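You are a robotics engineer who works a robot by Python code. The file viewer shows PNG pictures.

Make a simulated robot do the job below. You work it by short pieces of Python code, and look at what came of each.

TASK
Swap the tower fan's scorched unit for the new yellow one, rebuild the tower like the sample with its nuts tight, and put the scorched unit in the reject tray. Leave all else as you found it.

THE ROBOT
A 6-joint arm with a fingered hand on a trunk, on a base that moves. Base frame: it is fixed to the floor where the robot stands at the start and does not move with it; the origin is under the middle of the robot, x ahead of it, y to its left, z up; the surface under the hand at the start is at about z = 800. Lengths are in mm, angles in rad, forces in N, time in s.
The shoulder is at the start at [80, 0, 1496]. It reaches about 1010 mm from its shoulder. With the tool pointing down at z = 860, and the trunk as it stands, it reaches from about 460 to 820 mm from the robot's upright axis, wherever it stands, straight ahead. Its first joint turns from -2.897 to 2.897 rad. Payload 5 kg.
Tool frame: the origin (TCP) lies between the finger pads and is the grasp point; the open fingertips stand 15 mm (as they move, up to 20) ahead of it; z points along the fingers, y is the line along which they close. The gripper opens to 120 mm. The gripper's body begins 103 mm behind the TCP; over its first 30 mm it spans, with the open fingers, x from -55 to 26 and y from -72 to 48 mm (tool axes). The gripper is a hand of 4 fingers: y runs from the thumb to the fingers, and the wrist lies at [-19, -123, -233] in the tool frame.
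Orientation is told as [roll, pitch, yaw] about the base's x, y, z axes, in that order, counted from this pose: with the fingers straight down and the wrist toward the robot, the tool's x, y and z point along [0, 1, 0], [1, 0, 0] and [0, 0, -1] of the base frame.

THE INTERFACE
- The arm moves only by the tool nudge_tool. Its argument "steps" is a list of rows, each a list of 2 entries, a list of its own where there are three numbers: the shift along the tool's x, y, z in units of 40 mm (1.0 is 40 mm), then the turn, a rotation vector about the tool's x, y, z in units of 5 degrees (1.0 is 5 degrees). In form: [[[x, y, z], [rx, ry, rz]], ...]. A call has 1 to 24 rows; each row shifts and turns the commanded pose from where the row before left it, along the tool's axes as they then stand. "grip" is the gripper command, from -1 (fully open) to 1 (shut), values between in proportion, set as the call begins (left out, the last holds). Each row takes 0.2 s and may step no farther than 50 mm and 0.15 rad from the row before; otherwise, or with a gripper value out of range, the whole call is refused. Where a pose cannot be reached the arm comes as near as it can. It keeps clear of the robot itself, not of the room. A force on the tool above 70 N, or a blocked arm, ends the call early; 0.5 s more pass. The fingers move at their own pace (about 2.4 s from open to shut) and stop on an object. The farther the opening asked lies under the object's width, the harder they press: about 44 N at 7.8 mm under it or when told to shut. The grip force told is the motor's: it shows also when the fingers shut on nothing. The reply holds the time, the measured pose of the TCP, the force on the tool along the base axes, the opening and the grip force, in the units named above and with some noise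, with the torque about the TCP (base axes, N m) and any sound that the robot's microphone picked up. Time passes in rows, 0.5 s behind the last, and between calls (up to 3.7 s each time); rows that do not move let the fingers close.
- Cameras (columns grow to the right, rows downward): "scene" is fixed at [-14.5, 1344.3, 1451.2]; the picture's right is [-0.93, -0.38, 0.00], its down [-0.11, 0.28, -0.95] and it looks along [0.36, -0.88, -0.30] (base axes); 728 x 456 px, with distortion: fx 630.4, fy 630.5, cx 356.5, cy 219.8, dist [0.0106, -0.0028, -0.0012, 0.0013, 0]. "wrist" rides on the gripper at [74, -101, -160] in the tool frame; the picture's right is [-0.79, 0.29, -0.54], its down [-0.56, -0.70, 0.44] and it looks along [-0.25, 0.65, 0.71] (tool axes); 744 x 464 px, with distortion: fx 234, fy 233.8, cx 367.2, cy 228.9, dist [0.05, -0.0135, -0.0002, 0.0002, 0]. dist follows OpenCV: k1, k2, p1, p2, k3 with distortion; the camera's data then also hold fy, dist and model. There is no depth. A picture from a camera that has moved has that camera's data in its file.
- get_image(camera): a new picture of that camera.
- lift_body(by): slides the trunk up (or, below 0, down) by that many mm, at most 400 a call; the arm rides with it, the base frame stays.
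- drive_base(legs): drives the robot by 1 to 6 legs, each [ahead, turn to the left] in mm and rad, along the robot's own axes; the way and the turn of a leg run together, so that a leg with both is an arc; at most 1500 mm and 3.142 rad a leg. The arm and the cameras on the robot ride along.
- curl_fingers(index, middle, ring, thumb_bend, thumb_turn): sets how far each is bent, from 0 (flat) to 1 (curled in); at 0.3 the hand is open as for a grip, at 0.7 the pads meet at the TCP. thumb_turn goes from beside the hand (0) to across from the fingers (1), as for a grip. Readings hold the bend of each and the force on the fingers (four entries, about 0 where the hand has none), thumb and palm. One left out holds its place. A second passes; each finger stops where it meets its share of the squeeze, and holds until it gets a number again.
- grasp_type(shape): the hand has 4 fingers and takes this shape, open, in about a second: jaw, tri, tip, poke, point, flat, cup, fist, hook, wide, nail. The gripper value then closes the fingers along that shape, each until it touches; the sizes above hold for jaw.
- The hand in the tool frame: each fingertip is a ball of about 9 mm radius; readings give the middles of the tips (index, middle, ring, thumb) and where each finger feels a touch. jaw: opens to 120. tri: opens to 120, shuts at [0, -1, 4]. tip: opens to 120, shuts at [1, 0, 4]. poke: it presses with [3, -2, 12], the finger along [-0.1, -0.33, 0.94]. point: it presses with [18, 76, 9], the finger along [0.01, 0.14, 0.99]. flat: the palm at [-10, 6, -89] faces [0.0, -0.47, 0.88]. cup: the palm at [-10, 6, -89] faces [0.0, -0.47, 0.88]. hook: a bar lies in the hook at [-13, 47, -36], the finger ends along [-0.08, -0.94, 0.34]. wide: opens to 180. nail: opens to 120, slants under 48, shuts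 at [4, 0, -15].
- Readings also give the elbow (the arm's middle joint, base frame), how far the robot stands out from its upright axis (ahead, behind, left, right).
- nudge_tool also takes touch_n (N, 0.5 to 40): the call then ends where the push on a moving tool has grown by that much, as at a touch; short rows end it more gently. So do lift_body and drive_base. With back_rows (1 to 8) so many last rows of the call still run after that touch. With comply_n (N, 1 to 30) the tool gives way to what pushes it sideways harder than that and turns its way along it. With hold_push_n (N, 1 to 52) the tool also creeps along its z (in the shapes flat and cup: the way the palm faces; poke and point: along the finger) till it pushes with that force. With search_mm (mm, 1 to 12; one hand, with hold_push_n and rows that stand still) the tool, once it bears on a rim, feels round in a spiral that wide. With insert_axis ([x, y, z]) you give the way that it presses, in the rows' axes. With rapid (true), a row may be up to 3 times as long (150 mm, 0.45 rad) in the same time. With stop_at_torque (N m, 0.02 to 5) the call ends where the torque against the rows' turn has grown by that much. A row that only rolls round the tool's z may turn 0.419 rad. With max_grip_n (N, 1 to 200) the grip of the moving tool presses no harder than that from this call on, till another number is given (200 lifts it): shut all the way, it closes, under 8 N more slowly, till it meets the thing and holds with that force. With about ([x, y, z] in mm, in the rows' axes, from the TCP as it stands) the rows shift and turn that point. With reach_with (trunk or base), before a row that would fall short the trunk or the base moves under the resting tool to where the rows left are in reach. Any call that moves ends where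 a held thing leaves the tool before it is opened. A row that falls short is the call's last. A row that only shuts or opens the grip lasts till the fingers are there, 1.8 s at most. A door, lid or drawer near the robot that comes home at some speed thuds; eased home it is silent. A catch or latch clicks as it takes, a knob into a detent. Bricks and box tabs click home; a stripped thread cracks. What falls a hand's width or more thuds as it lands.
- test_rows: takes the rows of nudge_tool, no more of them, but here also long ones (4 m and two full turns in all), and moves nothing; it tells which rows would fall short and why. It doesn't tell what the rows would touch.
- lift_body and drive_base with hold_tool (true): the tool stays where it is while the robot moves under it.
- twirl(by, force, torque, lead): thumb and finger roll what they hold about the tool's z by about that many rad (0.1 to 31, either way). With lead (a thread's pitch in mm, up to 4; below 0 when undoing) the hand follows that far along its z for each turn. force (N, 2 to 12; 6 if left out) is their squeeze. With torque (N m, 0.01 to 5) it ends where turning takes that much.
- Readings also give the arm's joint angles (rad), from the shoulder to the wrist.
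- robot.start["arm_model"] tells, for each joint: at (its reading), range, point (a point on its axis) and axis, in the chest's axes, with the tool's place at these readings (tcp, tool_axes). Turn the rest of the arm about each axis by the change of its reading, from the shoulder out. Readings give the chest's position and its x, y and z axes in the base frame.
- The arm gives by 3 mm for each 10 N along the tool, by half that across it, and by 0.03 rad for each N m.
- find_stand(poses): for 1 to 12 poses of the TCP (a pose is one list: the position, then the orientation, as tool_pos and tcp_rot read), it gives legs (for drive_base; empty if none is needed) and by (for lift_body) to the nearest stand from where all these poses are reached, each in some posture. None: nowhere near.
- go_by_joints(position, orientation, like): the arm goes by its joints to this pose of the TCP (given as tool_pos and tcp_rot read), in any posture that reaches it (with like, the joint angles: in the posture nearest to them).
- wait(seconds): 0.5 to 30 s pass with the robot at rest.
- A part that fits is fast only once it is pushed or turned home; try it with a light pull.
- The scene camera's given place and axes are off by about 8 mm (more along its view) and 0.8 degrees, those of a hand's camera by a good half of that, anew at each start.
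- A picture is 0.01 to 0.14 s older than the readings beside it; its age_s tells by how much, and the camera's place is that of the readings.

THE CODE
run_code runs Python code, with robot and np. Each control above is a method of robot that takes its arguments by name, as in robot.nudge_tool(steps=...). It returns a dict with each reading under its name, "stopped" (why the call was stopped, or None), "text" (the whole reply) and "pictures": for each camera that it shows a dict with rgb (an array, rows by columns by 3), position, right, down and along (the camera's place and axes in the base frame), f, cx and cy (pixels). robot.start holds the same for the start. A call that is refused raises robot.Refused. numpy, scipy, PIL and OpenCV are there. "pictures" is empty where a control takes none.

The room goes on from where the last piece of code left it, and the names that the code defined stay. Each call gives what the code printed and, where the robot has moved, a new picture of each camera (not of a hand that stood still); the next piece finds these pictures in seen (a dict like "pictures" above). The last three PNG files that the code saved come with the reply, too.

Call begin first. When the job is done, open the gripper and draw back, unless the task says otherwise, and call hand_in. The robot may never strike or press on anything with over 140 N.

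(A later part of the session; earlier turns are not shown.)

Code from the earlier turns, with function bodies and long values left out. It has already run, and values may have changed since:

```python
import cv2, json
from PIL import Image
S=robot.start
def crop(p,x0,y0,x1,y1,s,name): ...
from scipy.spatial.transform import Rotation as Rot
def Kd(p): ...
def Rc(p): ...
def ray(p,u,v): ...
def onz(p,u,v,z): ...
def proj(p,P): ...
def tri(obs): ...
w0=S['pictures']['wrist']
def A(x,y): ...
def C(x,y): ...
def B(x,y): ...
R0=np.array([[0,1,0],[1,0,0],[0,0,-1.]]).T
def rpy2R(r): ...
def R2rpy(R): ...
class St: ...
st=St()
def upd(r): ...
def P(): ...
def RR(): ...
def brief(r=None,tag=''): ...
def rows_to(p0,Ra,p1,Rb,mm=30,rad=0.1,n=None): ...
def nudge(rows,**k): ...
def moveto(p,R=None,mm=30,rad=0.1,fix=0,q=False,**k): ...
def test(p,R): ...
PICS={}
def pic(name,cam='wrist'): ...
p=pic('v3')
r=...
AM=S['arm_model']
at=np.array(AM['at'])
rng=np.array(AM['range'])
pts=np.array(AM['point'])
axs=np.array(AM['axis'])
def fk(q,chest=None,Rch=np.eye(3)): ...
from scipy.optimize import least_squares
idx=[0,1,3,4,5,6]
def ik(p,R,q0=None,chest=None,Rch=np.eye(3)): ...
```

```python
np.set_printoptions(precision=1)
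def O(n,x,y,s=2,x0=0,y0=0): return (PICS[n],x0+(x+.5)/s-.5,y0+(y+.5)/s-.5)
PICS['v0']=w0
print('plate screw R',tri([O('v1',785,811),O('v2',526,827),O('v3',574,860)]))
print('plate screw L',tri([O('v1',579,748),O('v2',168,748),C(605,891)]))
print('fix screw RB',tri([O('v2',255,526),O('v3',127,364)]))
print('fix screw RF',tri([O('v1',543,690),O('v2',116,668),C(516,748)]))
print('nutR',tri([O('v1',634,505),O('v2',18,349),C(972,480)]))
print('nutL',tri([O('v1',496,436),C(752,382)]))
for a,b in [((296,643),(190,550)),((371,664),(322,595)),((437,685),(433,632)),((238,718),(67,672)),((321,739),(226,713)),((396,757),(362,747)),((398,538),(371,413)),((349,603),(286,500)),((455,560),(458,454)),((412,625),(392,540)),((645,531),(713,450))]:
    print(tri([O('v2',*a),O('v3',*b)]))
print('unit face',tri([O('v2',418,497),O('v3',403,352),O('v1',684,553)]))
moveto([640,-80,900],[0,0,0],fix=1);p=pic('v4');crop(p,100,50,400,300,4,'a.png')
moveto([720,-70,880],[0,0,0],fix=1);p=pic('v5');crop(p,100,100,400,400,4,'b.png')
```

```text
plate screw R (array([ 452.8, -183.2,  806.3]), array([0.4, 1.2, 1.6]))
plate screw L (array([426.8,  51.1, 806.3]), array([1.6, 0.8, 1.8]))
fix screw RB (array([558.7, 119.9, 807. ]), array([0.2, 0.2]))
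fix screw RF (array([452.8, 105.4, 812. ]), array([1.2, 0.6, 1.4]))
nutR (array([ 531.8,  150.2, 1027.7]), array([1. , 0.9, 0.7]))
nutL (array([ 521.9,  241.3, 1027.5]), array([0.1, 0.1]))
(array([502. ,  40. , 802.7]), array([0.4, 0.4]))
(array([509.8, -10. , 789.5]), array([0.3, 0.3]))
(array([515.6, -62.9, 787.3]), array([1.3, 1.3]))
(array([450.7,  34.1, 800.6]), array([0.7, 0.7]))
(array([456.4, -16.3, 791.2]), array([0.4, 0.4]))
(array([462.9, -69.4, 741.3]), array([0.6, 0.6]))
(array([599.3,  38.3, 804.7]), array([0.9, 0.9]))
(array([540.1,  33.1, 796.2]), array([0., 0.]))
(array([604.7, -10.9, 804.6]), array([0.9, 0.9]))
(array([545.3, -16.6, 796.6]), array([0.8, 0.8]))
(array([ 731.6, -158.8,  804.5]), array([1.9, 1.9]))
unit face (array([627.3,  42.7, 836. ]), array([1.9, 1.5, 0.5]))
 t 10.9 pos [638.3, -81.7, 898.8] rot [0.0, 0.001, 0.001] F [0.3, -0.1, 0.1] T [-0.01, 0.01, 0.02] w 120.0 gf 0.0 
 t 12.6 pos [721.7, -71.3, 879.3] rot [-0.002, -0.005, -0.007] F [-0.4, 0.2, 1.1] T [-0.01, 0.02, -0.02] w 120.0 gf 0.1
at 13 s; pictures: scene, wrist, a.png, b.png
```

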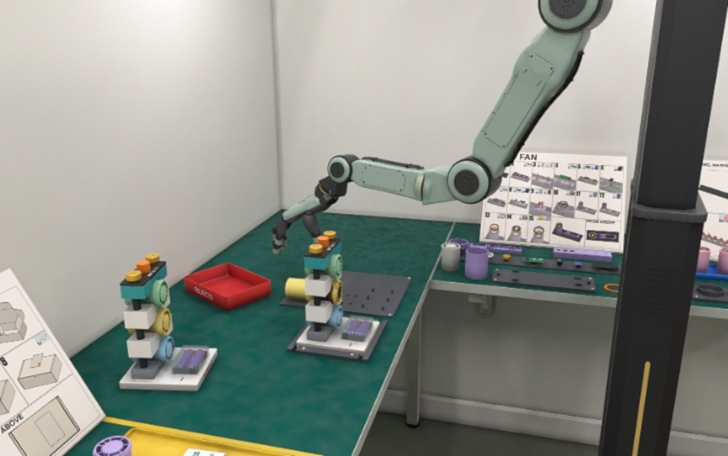

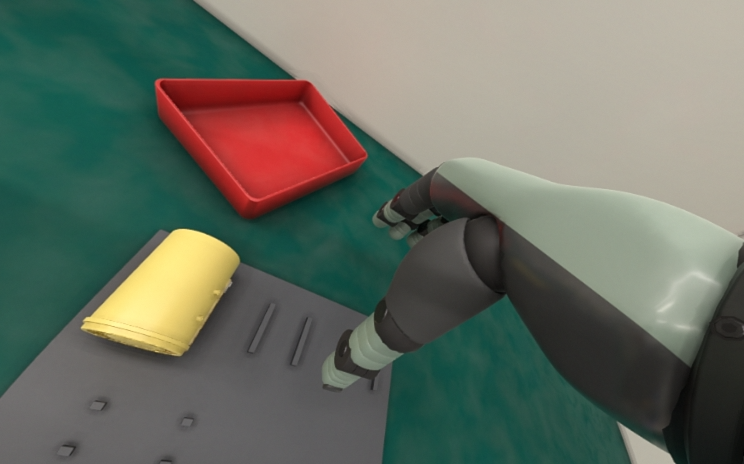

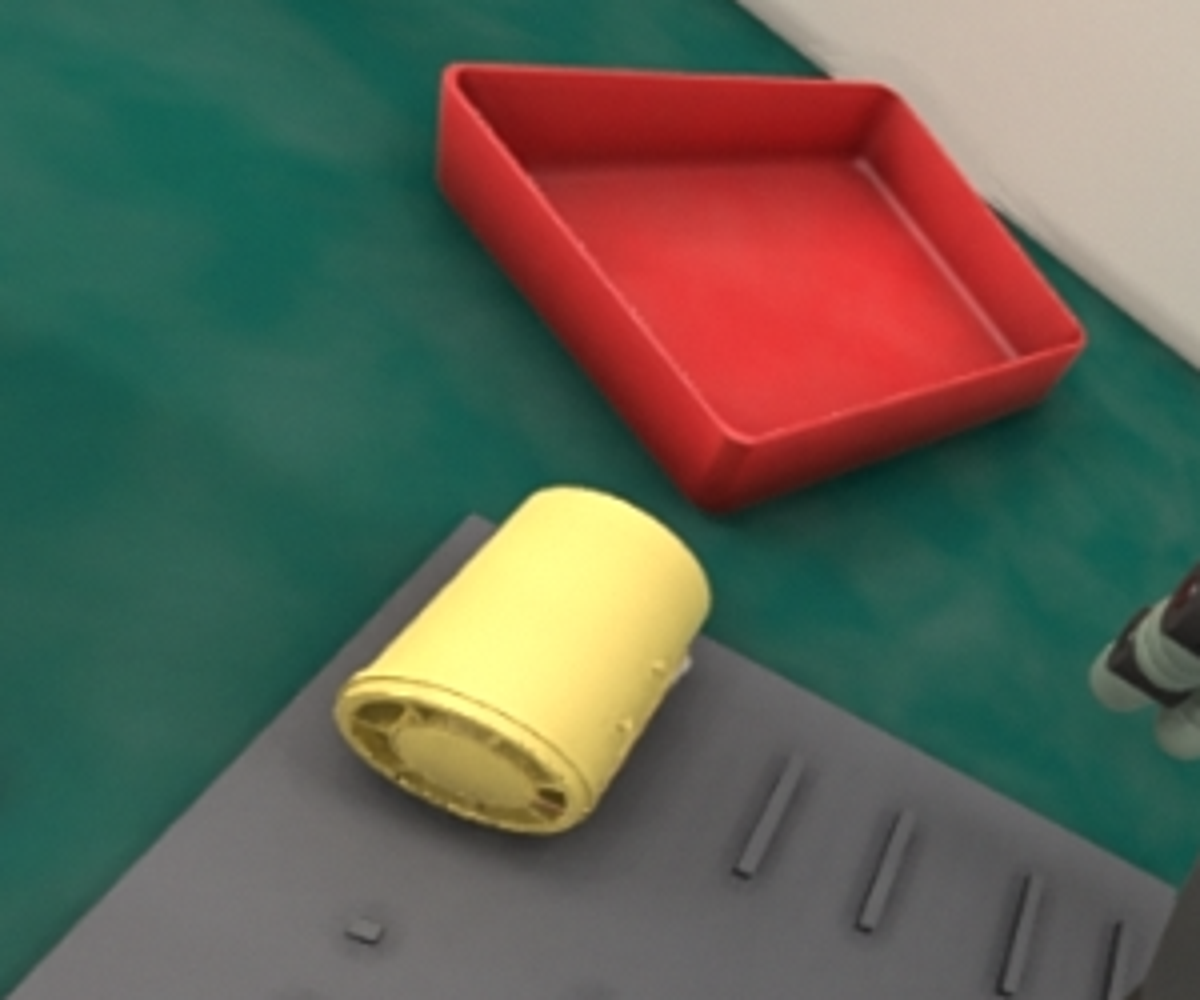

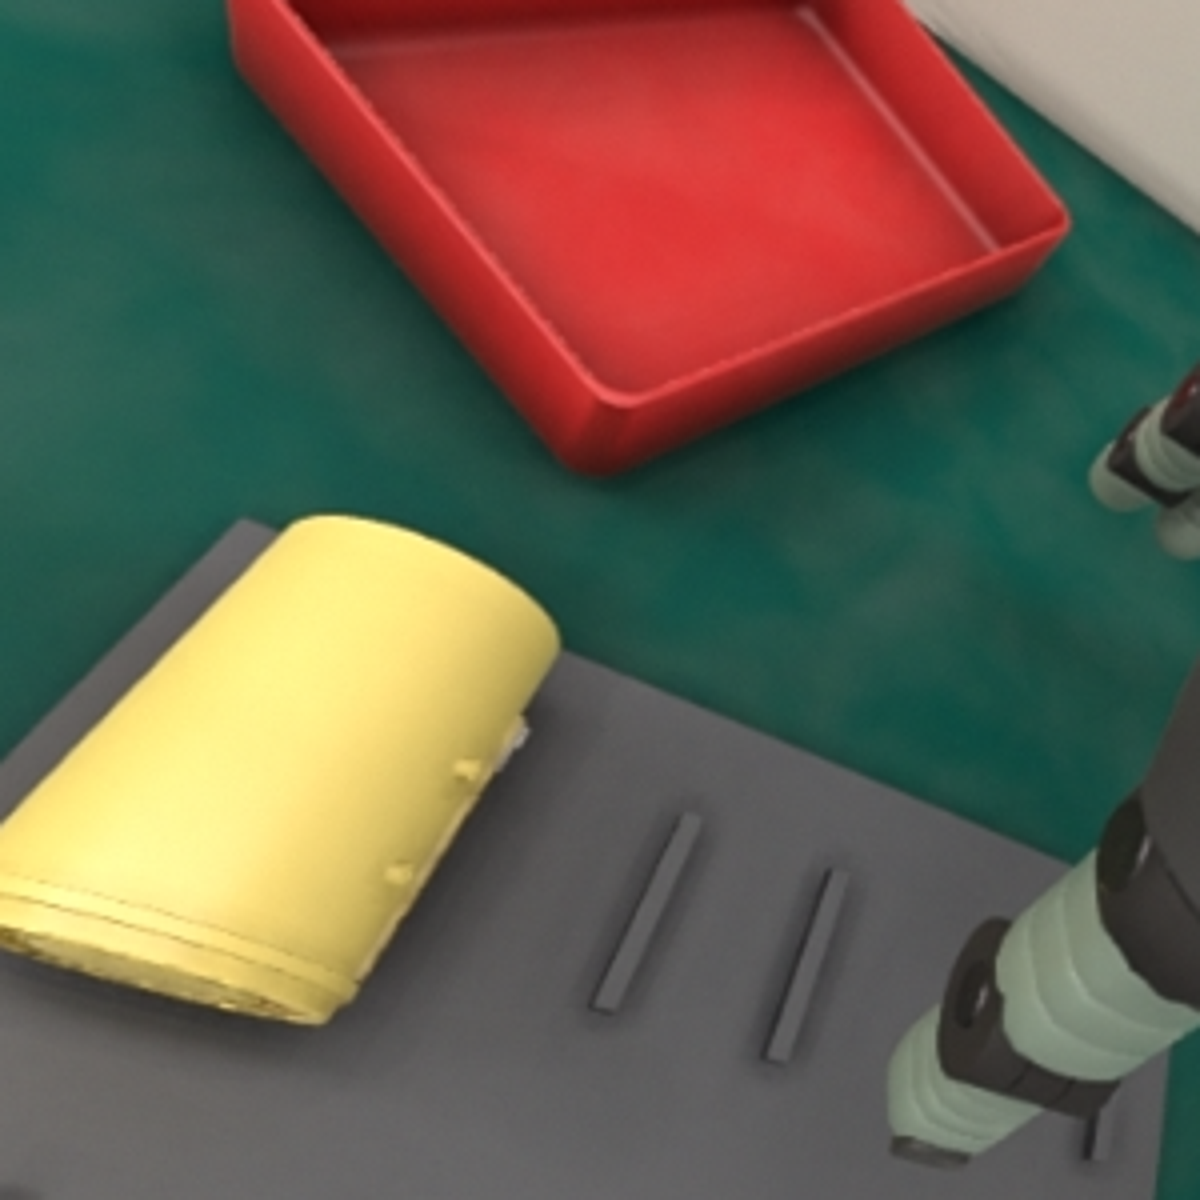

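```python
def virt(p,target,span=200,size=1000,up=(0,0,1),name=None):
    if isinstance(p,str): p=PICS[p]
    o=np.array(p['position'],float);a=np.array(target,float)-o;D=np.linalg.norm(a);a/=D
    r=np.cross(a,up);r/=np.linalg.norm(r);d=np.cross(a,r)
    f=size*D/span;K,dist=Kd(p);Rv=np.array([r,d,a])
    Kn=np.array([[f,0,size/2],[0,f,size/2],[0,0,1]])
    m1,m2=cv2.initUndistortRectifyMap(K,dist,Rv@np.linalg.inv(Rc(p)),Kn,(size,size),cv2.CV_32FC1)
    im=cv2.remap(np.ascontiguousarray(p['rgb']),m1,m2,cv2.INTER_CUBIC)
    v=dict(rgb=im,position=o,right=r,down=d,along=a,f=f,fy=f,cx=size/2,cy=size/2,dist=np.zeros(5))
    if name: Image.fromarray(im).save(name)
    return v
def cam_of(p,R):
    R=np.array(R,float)
    if R.shape==(3,):R=rpy2R(R)
    return np.array(p)+R@np.array([74,-101,-160.])
moveto([600,-40,950],[0,0,0])
tp=[570,50,920];tr=[0,-0.6,0.2]
q,e=ik(np.array(tp),tr);print(q,e,fk(q)[2],cam_of(tp,tr))
print(test(tp,tr))
```

```text
t 14.1 pos [598.1, -41.3, 952.1] rot [0.001, -0.002, 0.004] F [0.4, 0.1, 0.1] T [-0.02, 0.02, -0.02] w 120.0 gf 0.0 
[ 0.1 -0.3  0.   1.8  0.7 -0.4 -0.7] 3.3990934938577835e-13 [[  79.6   -0.7 1601.5]
 [  79.6   -0.7 1496.5]
 [  46.9    1.2 1378.8]
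 [   7.7    3.4 1093.9]
 [ 114.8   -2.6 1051.2]
 [ 345.5  -15.3 1042.8]
 [ 410.5   -2.1 1020.5]] [385.1  88.  995. ]
every row is in reach
fingertips at the last pose, as now bent (base frame): [[627.0, 69.0, 954.0], [633.0, 48.0, 953.0], [634.0, 26.0, 958.0], [515.0, 38.0, 878.0]]
at 14 s; pictures: scene, wrist
```

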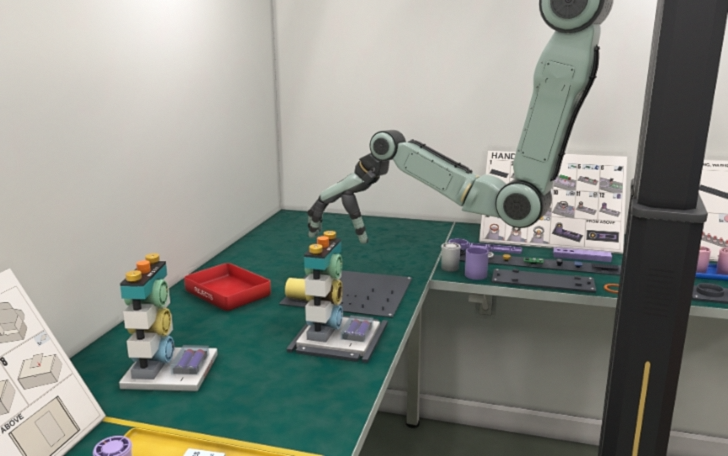

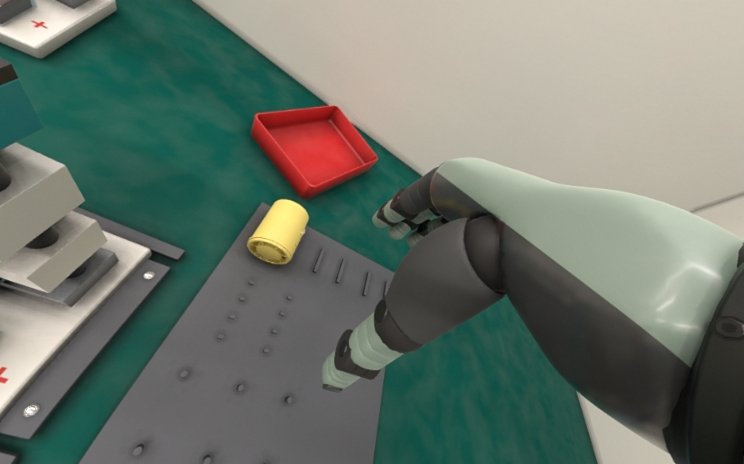

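```python
PICS['v6']=seen['wrist']
moveto([560,0,930],[0,-0.6,0.2]);
moveto([565,45,920],[0,-0.6,0.25]);p=pic('v7');virt(p,(527,196,920),300,name='a.png')
print(st.r['joint angles'],st.r['elbow'])
```

```text
t 16.0 pos [562.9, -1.4, 928.1] rot [-0.002, -0.592, 0.204] F [-0.9, 0.6, 0.8] T [0.02, 0.0, 0.01] w 120.0 gf 0.1 
 t 16.7 pos [564.3, 46.0, 920.4] rot [-0.003, -0.597, 0.248] F [0.0, 0.3, 0.8] T [-0.02, 0.0, 0.01] w 120.0 gf 0.1 
[0.112, -0.276, 0.0, 1.815, 0.843, -0.457, -0.911] [7.3, 6.9, 1092.2]
at 17 s; pictures: scene, wrist, a.png
```

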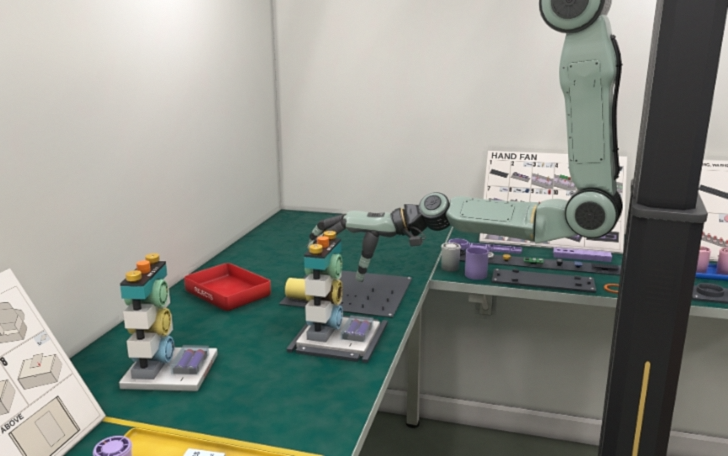

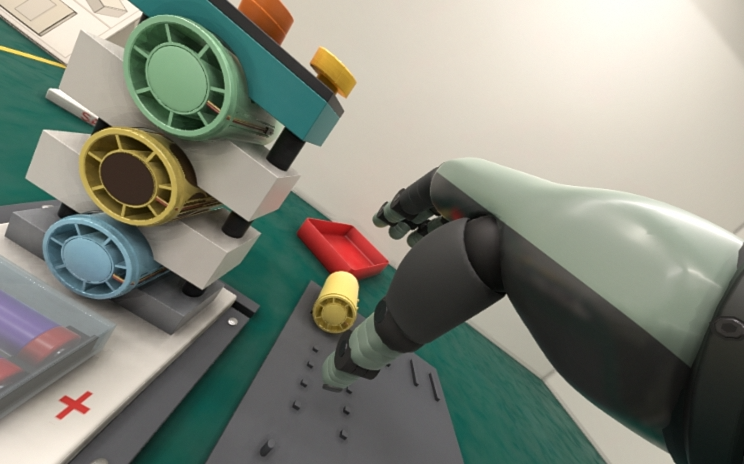

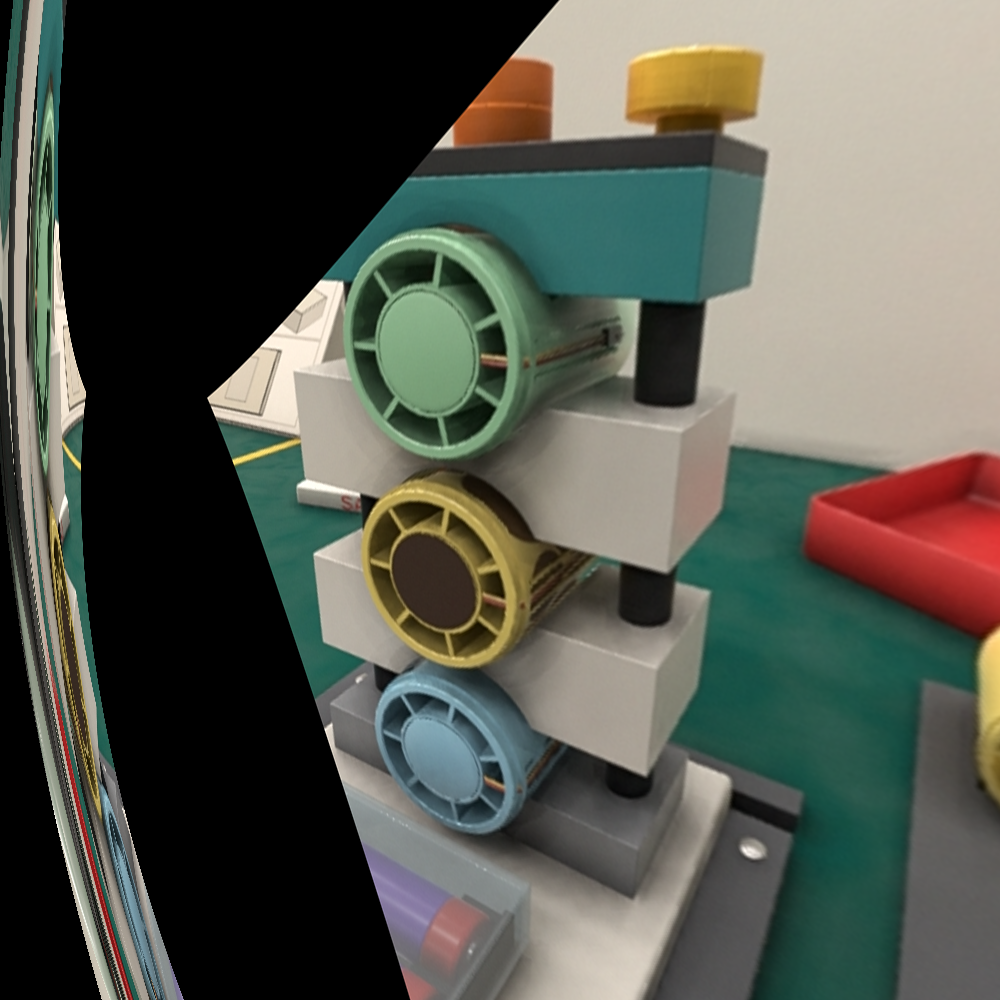

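```python
moveto([540,30,940],[0,-0.6,0.45]);p=pic('v8');virt(p,(527,196,920),330,name='a.png')
print(st.r['joint angles'],st.r['elbow'])
moveto([540,30,1090],[0,-0.4,0.45]);p=pic('v9');virt(p,(527,196,950),300,name='b.png')
print(st.r['joint angles'],st.r['elbow'])
crop(PICS['v8'],0,0,744,464,2,'c.png')
```

```text
t 17.7 pos [539.1, 29.0, 939.4] rot [0.0, -0.61, 0.454] F [1.4, -0.5, 0.5] T [-0.02, 0.02, 0.03] w 120.0 gf 0.0 
[0.34, -0.26, 0.0, 1.85, 1.129, -0.85, -1.253] [15.0, 22.5, 1094.1]
 t 19.3 pos [541.5, 28.8, 1093.7] rot [0.001, -0.397, 0.448] F [0.0, 0.4, -1.0] T [0.0, 0.01, -0.03] w 120.0 gf 0.0 
[0.262, -0.094, 0.0, 2.307, 0.614, -1.344, -0.564] [81.3, 0.8, 1085.8]
at 19 s; pictures: scene, wrist, a.png, b.png, c.png
```

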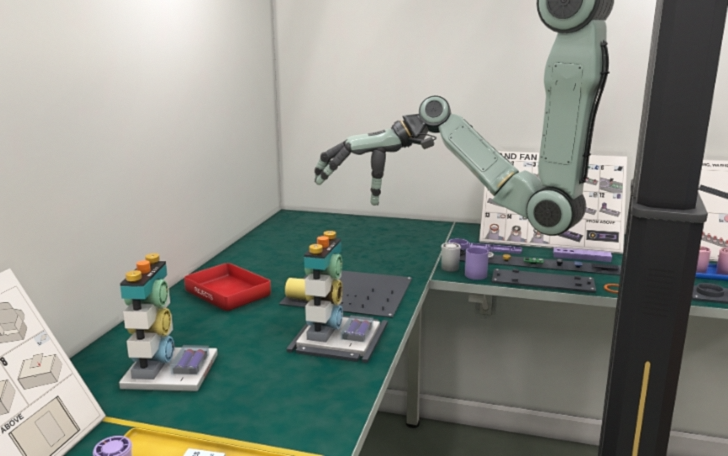

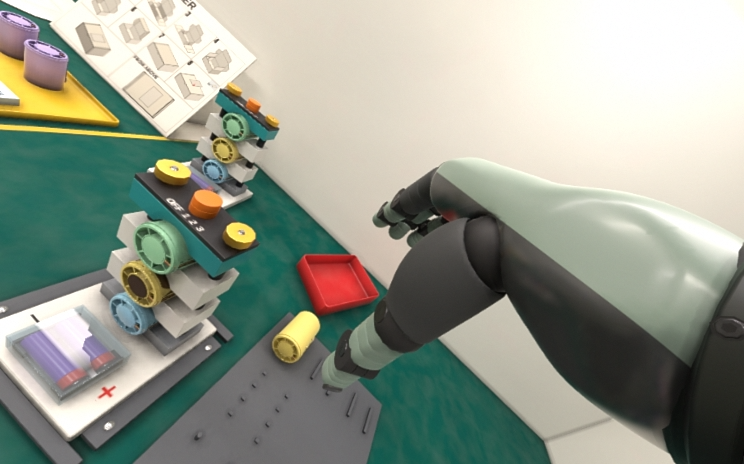

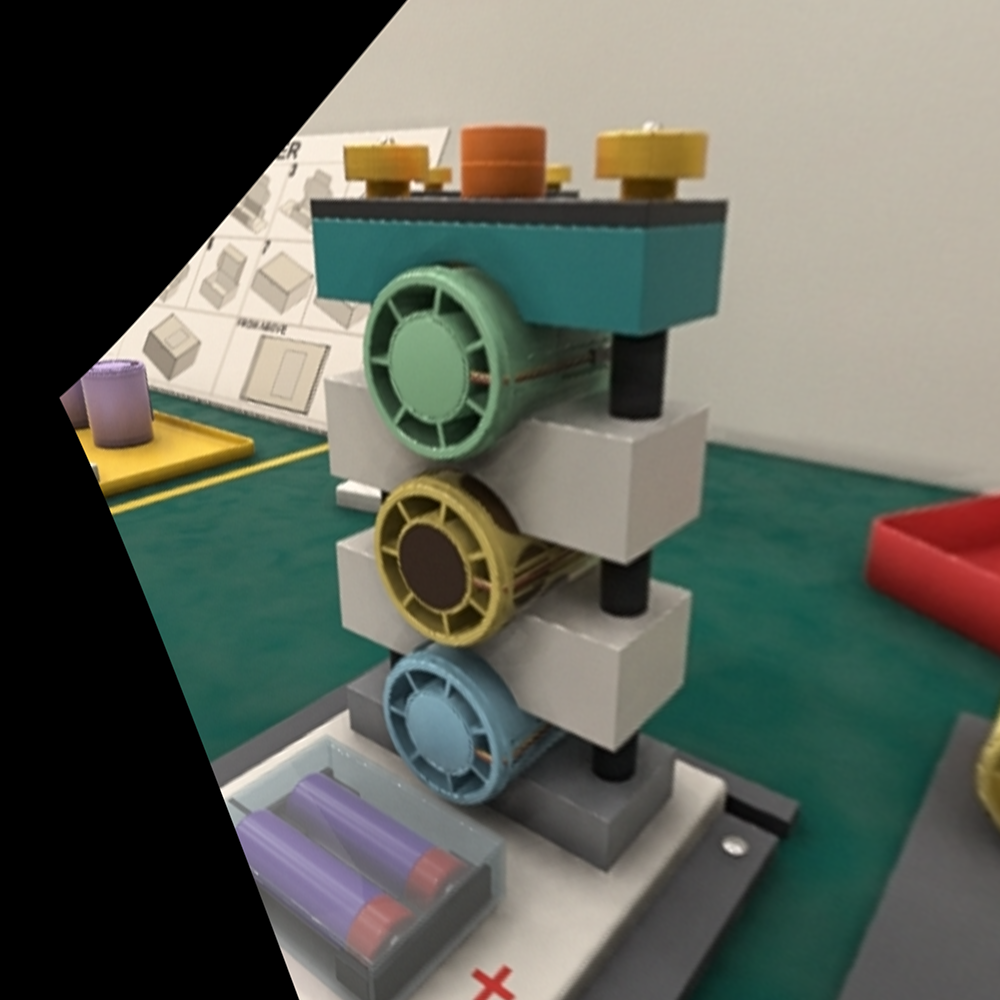

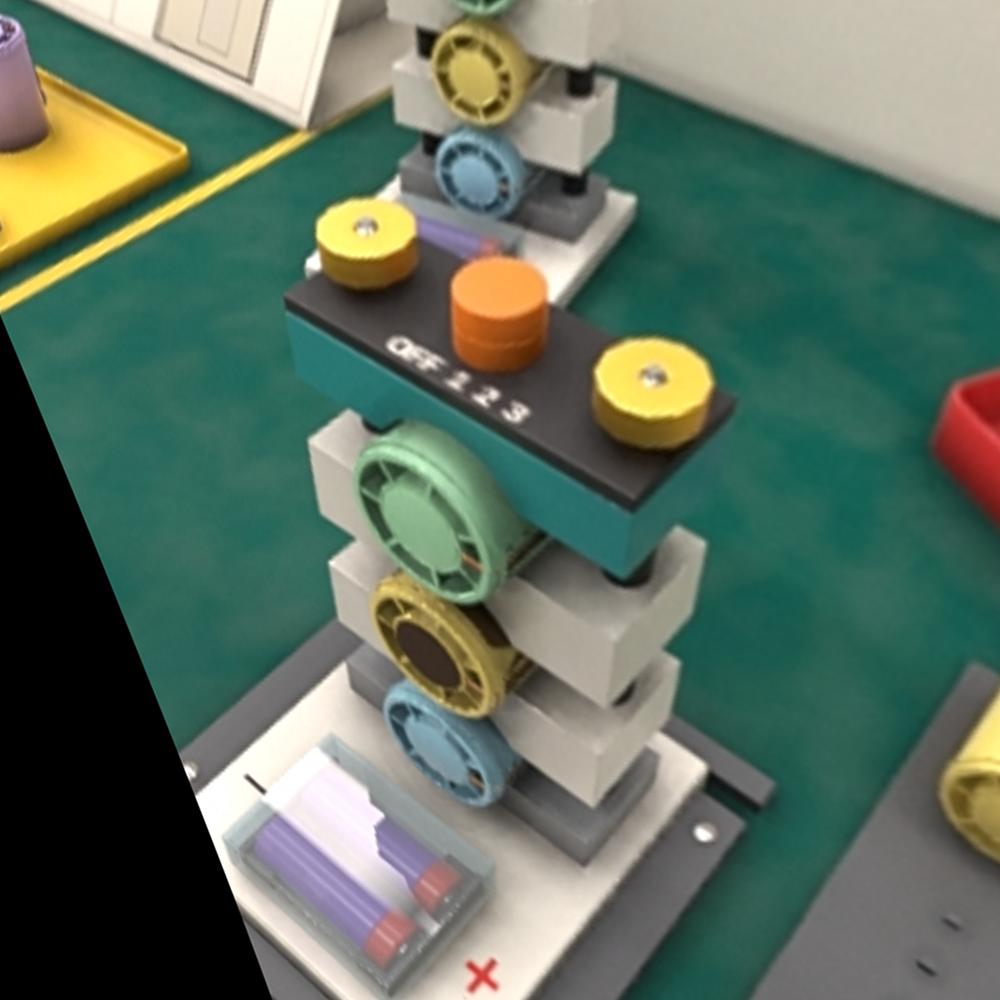

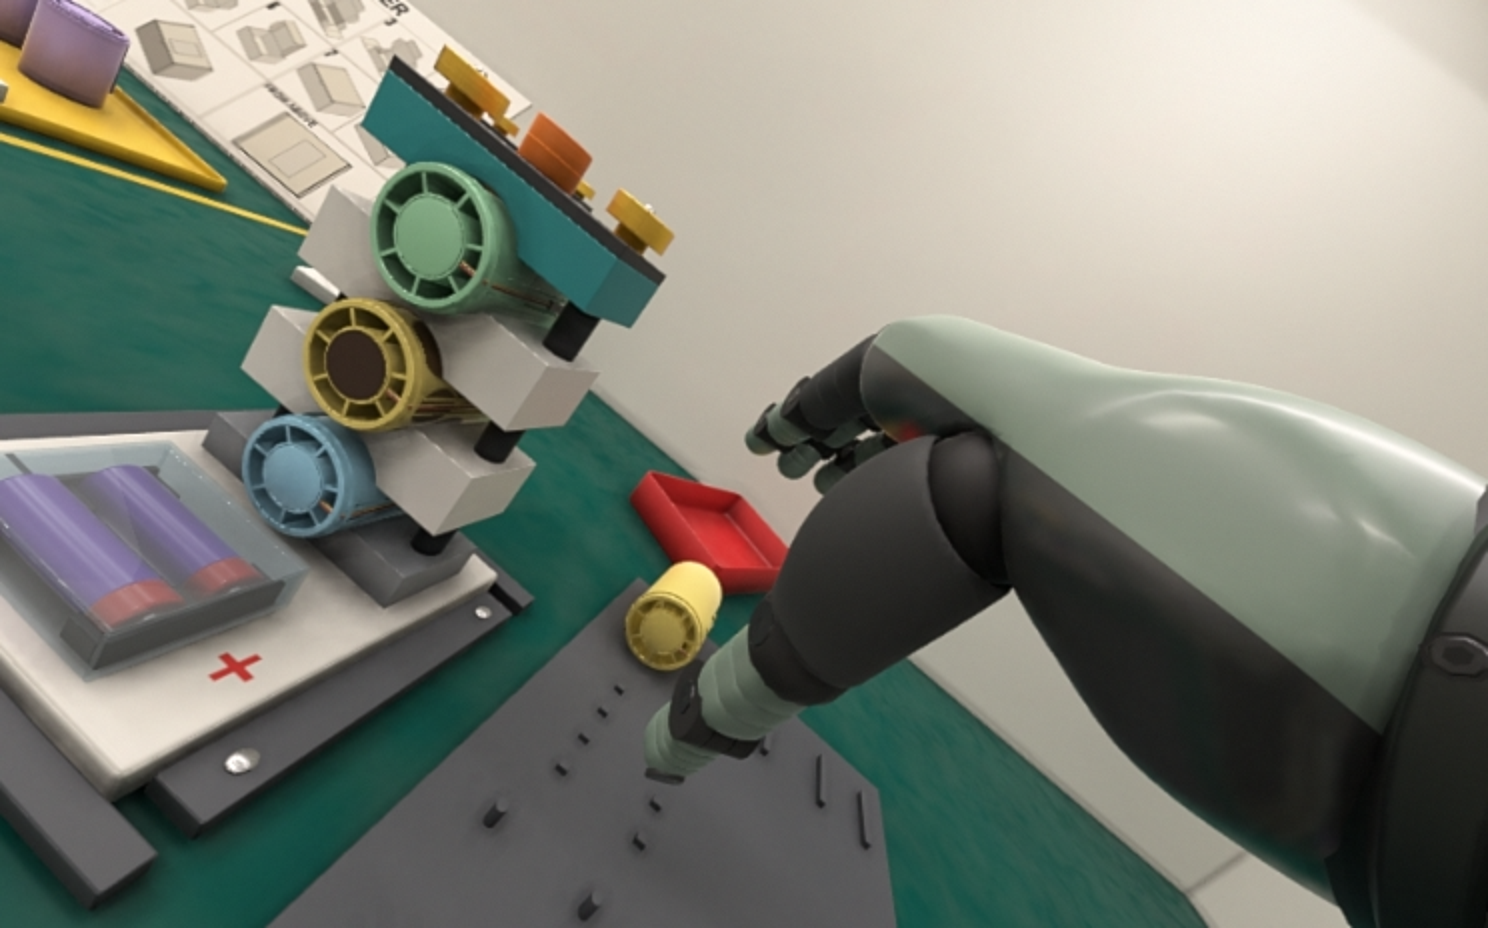

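```python
moveto([560,120,1100],[0,0,0.11]);p=pic('v10');crop(p,0,0,744,464,2,'a.png')
moveto([560,230,1100],[0,-0.1,-0.5]);p=pic('v11');crop(p,0,0,744,464,2,'b.png')
print(st.r['joint angles'],st.r['elbow'])
moveto([620,130,1090],[0,-0.1,0.9]);p=pic('v12');crop(p,0,0,744,464,2,'c.png')
print(st.r['joint angles'],st.r['elbow'])
```

```text
t 21.1 pos [558.6, 123.4, 1098.7] rot [0.001, 0.006, 0.108] F [-0.6, 1.2, 0.9] T [-0.02, 0.01, 0.0] w 120.0 gf 0.1 
 t 23.0 pos [559.2, 227.7, 1102.0] rot [0.005, -0.108, -0.496] F [1.2, -0.2, -0.8] T [0.0, -0.02, -0.02] w 120.0 gf 0.2 
[-0.688, 0.314, 0.0, 1.99, -0.724, -1.869, 0.808] [205.7, 103.8, 1124.4]
 t 26.2 pos [621.8, 129.1, 1087.3] rot [0.008, -0.101, 0.9] F [0.4, -0.2, -0.2] T [0.0, -0.01, 0.02] w 120.0 gf 0.0 
[-0.005, 0.353, 0.0, 1.883, 0.567, -1.693, -0.661] [259.0, 1.6, 1127.2]
at 26 s; pictures: scene, wrist, a.png, b.png, c.png
```

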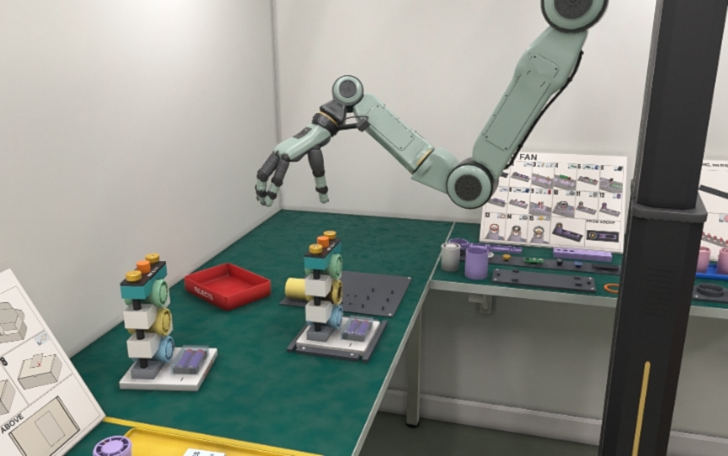

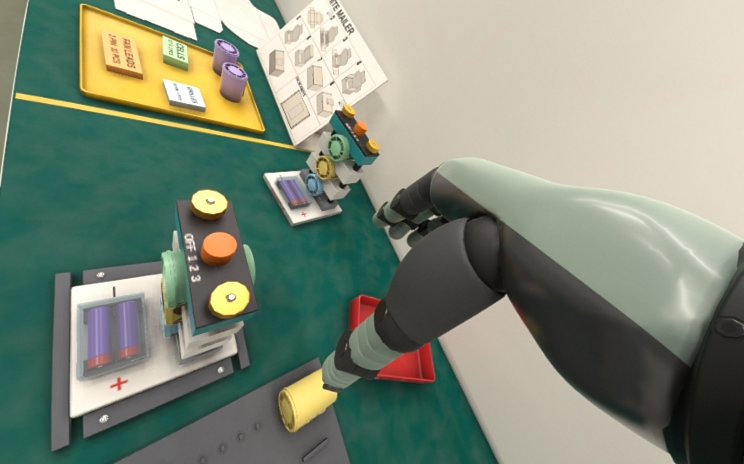

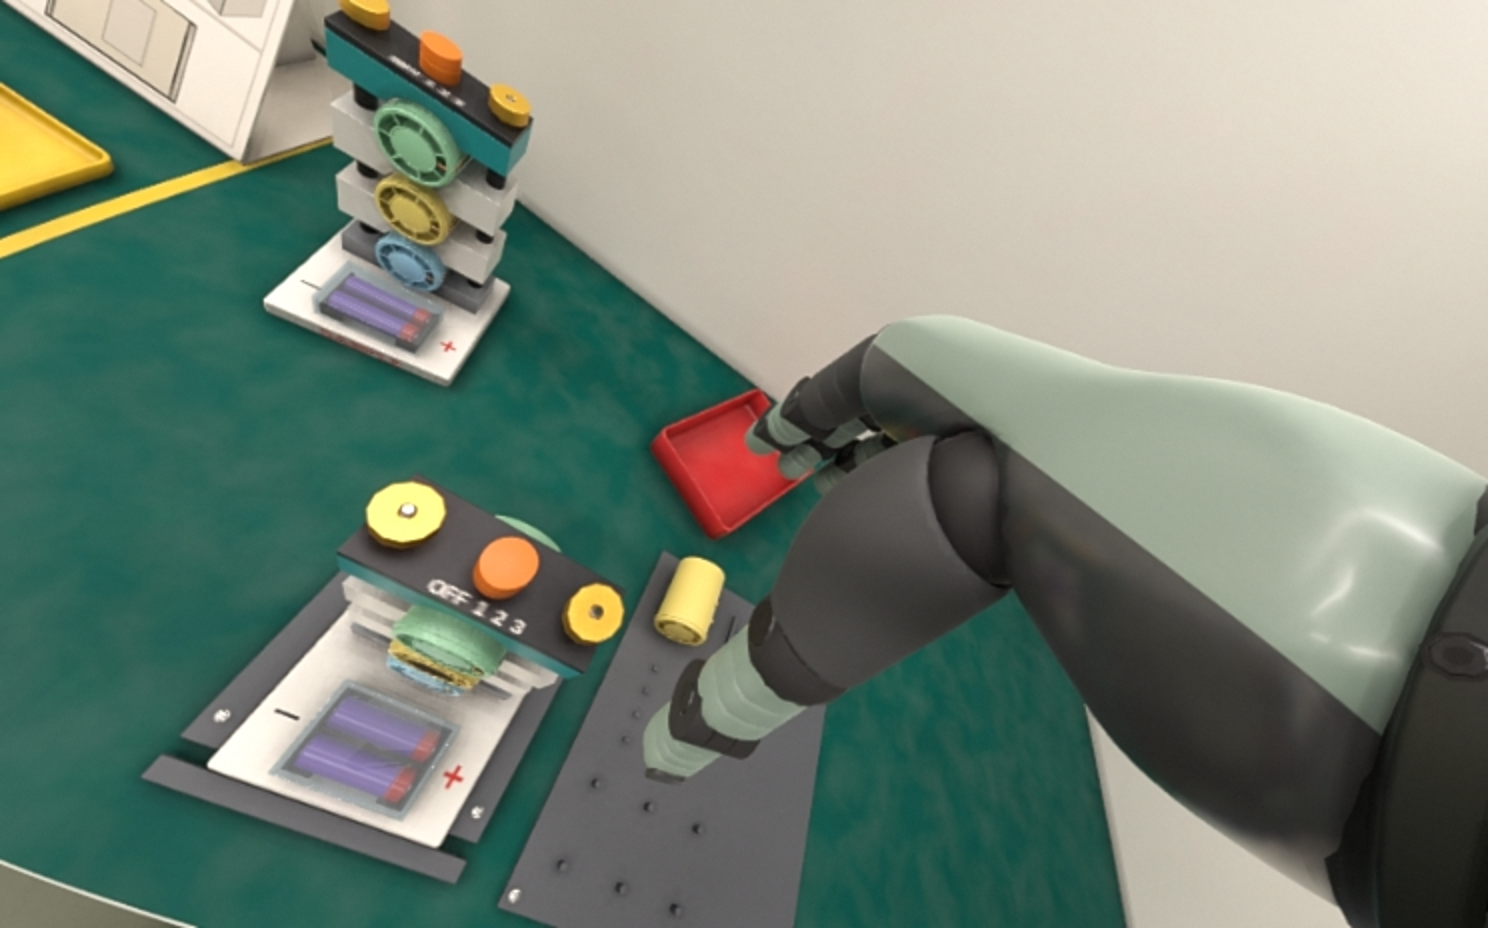

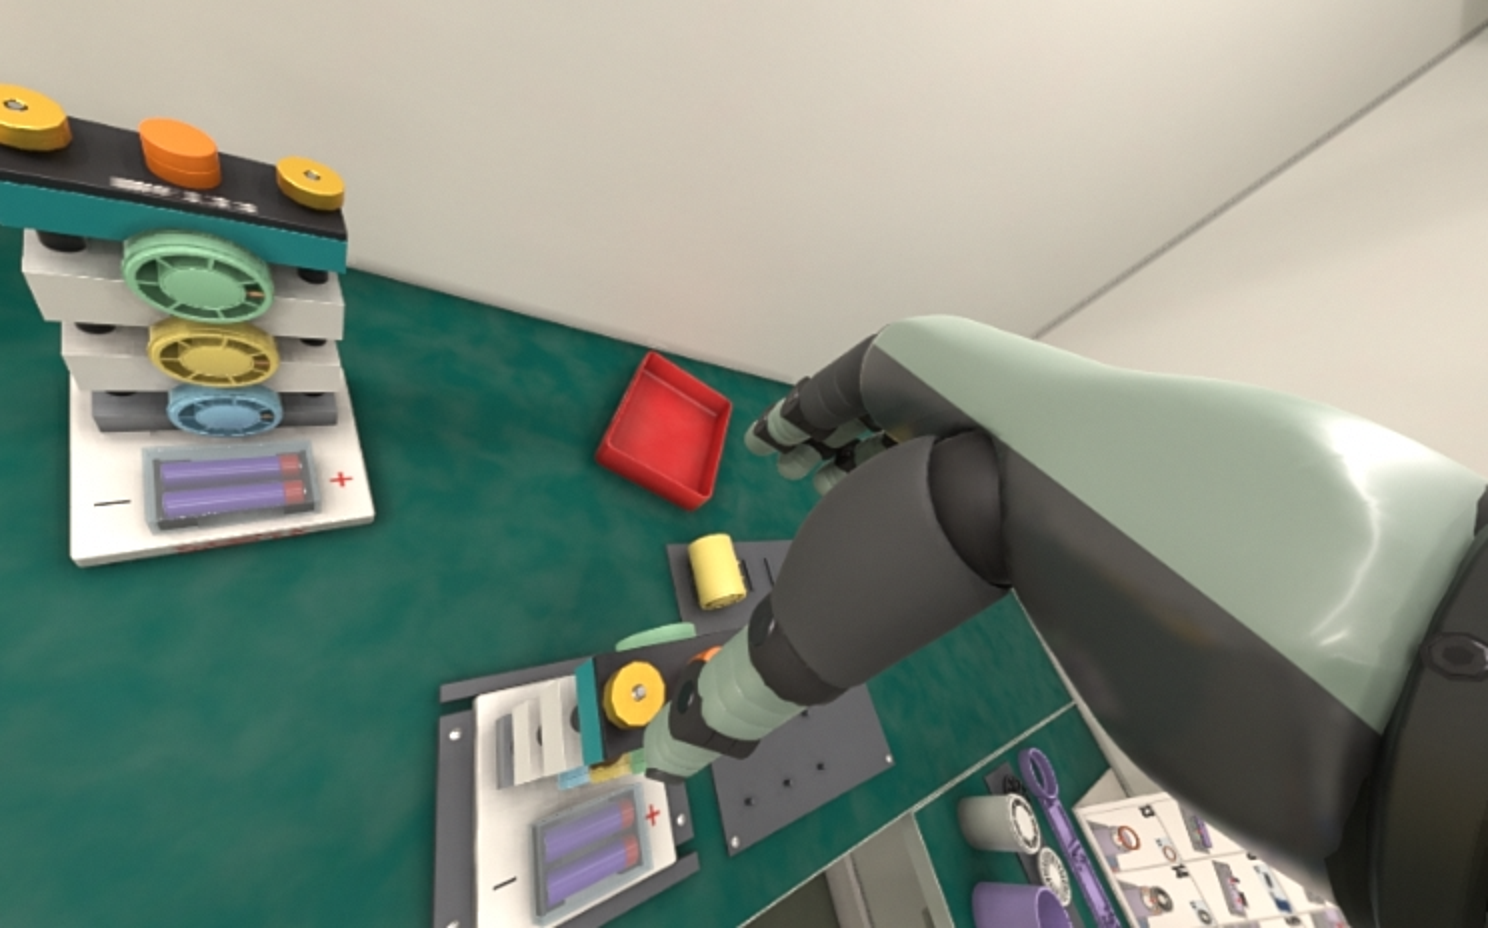

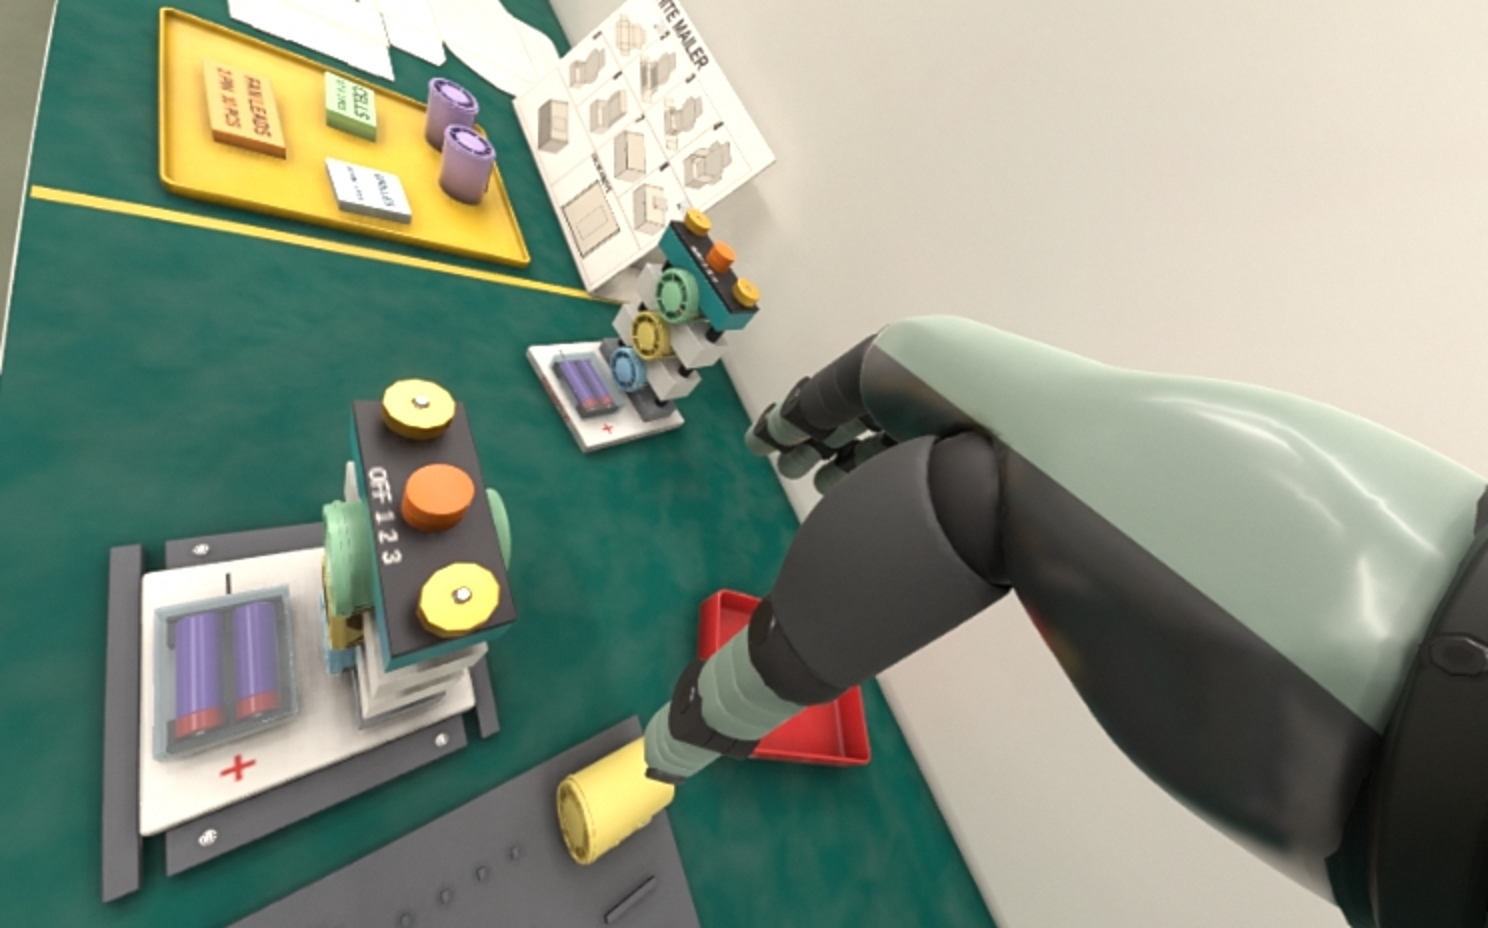

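```python
F={'psR':(452.8,-183.2,806.3),'psL':(426.8,51.1,806.3),'fRB':(558.7,119.9,810),'fRF':(452.8,105.4,811)}
F['cross']=tri([O('v1',522,664),O('v2',77,630),O('v8',236,667),O('v12',238,768)])[0]
F['fLF']=tri([O('v1',338,625),O('v10',222,715),O('v12',201,549)])[0]
F['fLB']=tri([O('v1',425,511),O('v11',454,735)])[0]
F['scross']=tri([O('v1',460,327),O('v2',112,197),O('v11',340,479),O('v12',607,428)])[0]
print(F)
def detect(p,X,kind,rad_mm):
    uv=proj(p,X)[0];D=np.linalg.norm(np.array(X)-p['position'])
    if (np.array(X)-p['position'])@p['along']<0.35*D: return None
    w=int(max(5,rad_mm*234/((np.array(X)-p['position'])@p['along'])*1.0+2))
    for it in range(2):
        u,v=int(round(uv[0])),int(round(uv[1]))
        if u-w<0 or v-w<0 or u+w>=744 or v+w>=464: return None
        win=p['rgb'][v-w:v+w+1,u-w:u+w+1].astype(float)
        if kind=='red': m=win[...,0]-win[...,1]; bg=np.median(m); m=np.clip((m-bg-12),0,None)
        else:
            m=win.min(2); bg=np.median(m)
            if bg>130: return None
            b=(m>bg+45).astype(np.uint8); n,lab,stt,cen=cv2.connectedComponentsWithStats(b)
            if n<2: return None
            k=1+np.argmin(np.linalg.norm(cen[1:]-w,axis=1))
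            x,y,ww,hh,ar=stt[k]
            if x==0 or y==0 or x+ww>2*w or y+hh>2*w or ar<3: return None
            mk=cv2.dilate((lab==k).astype(np.uint8),np.ones((3,3)))
            m=np.clip((m-bg-15)/60,0,1)*mk
        if m.sum()<(100 if kind=='red' else 2): return None
        yy,xx=np.mgrid[v-w:v+w+1,u-w:u+w+1]
        uv=np.array([(m*xx).sum(),(m*yy).sum()])/m.sum()
    return uv
OBS=[]
for n,p in PICS.items():
    for f,X in F.items():
        uv=detect(p,X,'red' if 'cross' in f else 'w',9 if 'cross' in f else 6)
        if uv is not None: OBS.append((n,f,uv))
tiles=[]
for n,f,uv in OBS:
    t=cv2.getRectSubPix(np.ascontiguousarray(PICS[n]['rgb']),(25,25),tuple(map(float,uv)));t=cv2.resize(t,(125,125),interpolation=cv2.INTER_CUBIC)
    cv2.circle(t,(62,62),2,(0,0,255),-1);cv2.putText(t,n+' '+f,(2,12),0,.45,(255,255,0),1);tiles.append(t)
while len(tiles)%10: tiles.append(tiles[0]*0)
Image.fromarray(np.vstack([np.hstack(tiles[i:i+10]) for i in range(0,len(tiles),10)])).save('a.png')
for n,p in PICS.items():
    if 'tool' in p:
        R=rpy2R(p['tool'][1]);print(n,R.T@(p['position']-np.array(p['tool'][0])),np.round(R.T@p['along']*1000))
```

```text
{'psR': (452.8, -183.2, 806.3), 'psL': (426.8, 51.1, 806.3), 'fRB': (558.7, 119.9, 810), 'fRF': (452.8, 105.4, 811), 'cross': array([460.8, 133.4, 816.5]), 'fLF': array([432.4, 267.6, 813.6]), 'fLB': array([536.6, 278.6, 818.9]), 'scross': array([724.8, 379.7, 826.2])}
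v1 [  75.5 -102.4 -162. ] [-253.  652.  715.]
v2 [  75.1 -102.5 -161.5] [-252.  653.  714.]
v3 [  72.5 -102.7 -161.5] [-253.  654.  713.]
v4 [  74.5 -102.5 -160.5] [-253.  653.  714.]
v5 [  74.2 -103.8 -161.5] [-252.  655.  713.]
v7 [  74.4 -101.9 -161.2] [-252.  654.  714.]
v8 [  73.5 -102.2 -162.1] [-253.  654.  713.]
v9 [  74.9 -103.  -159.7] [-254.  653.  713.]
v10 [  73.4 -102.  -159.9] [-251.  654.  714.]
v11 [  72.  -101.1 -159.6] [-254.  652.  714.]
v12 [  74.3 -101.2 -160.2] [-251.  652.  715.]
at 26 s; pictures: a.png
```

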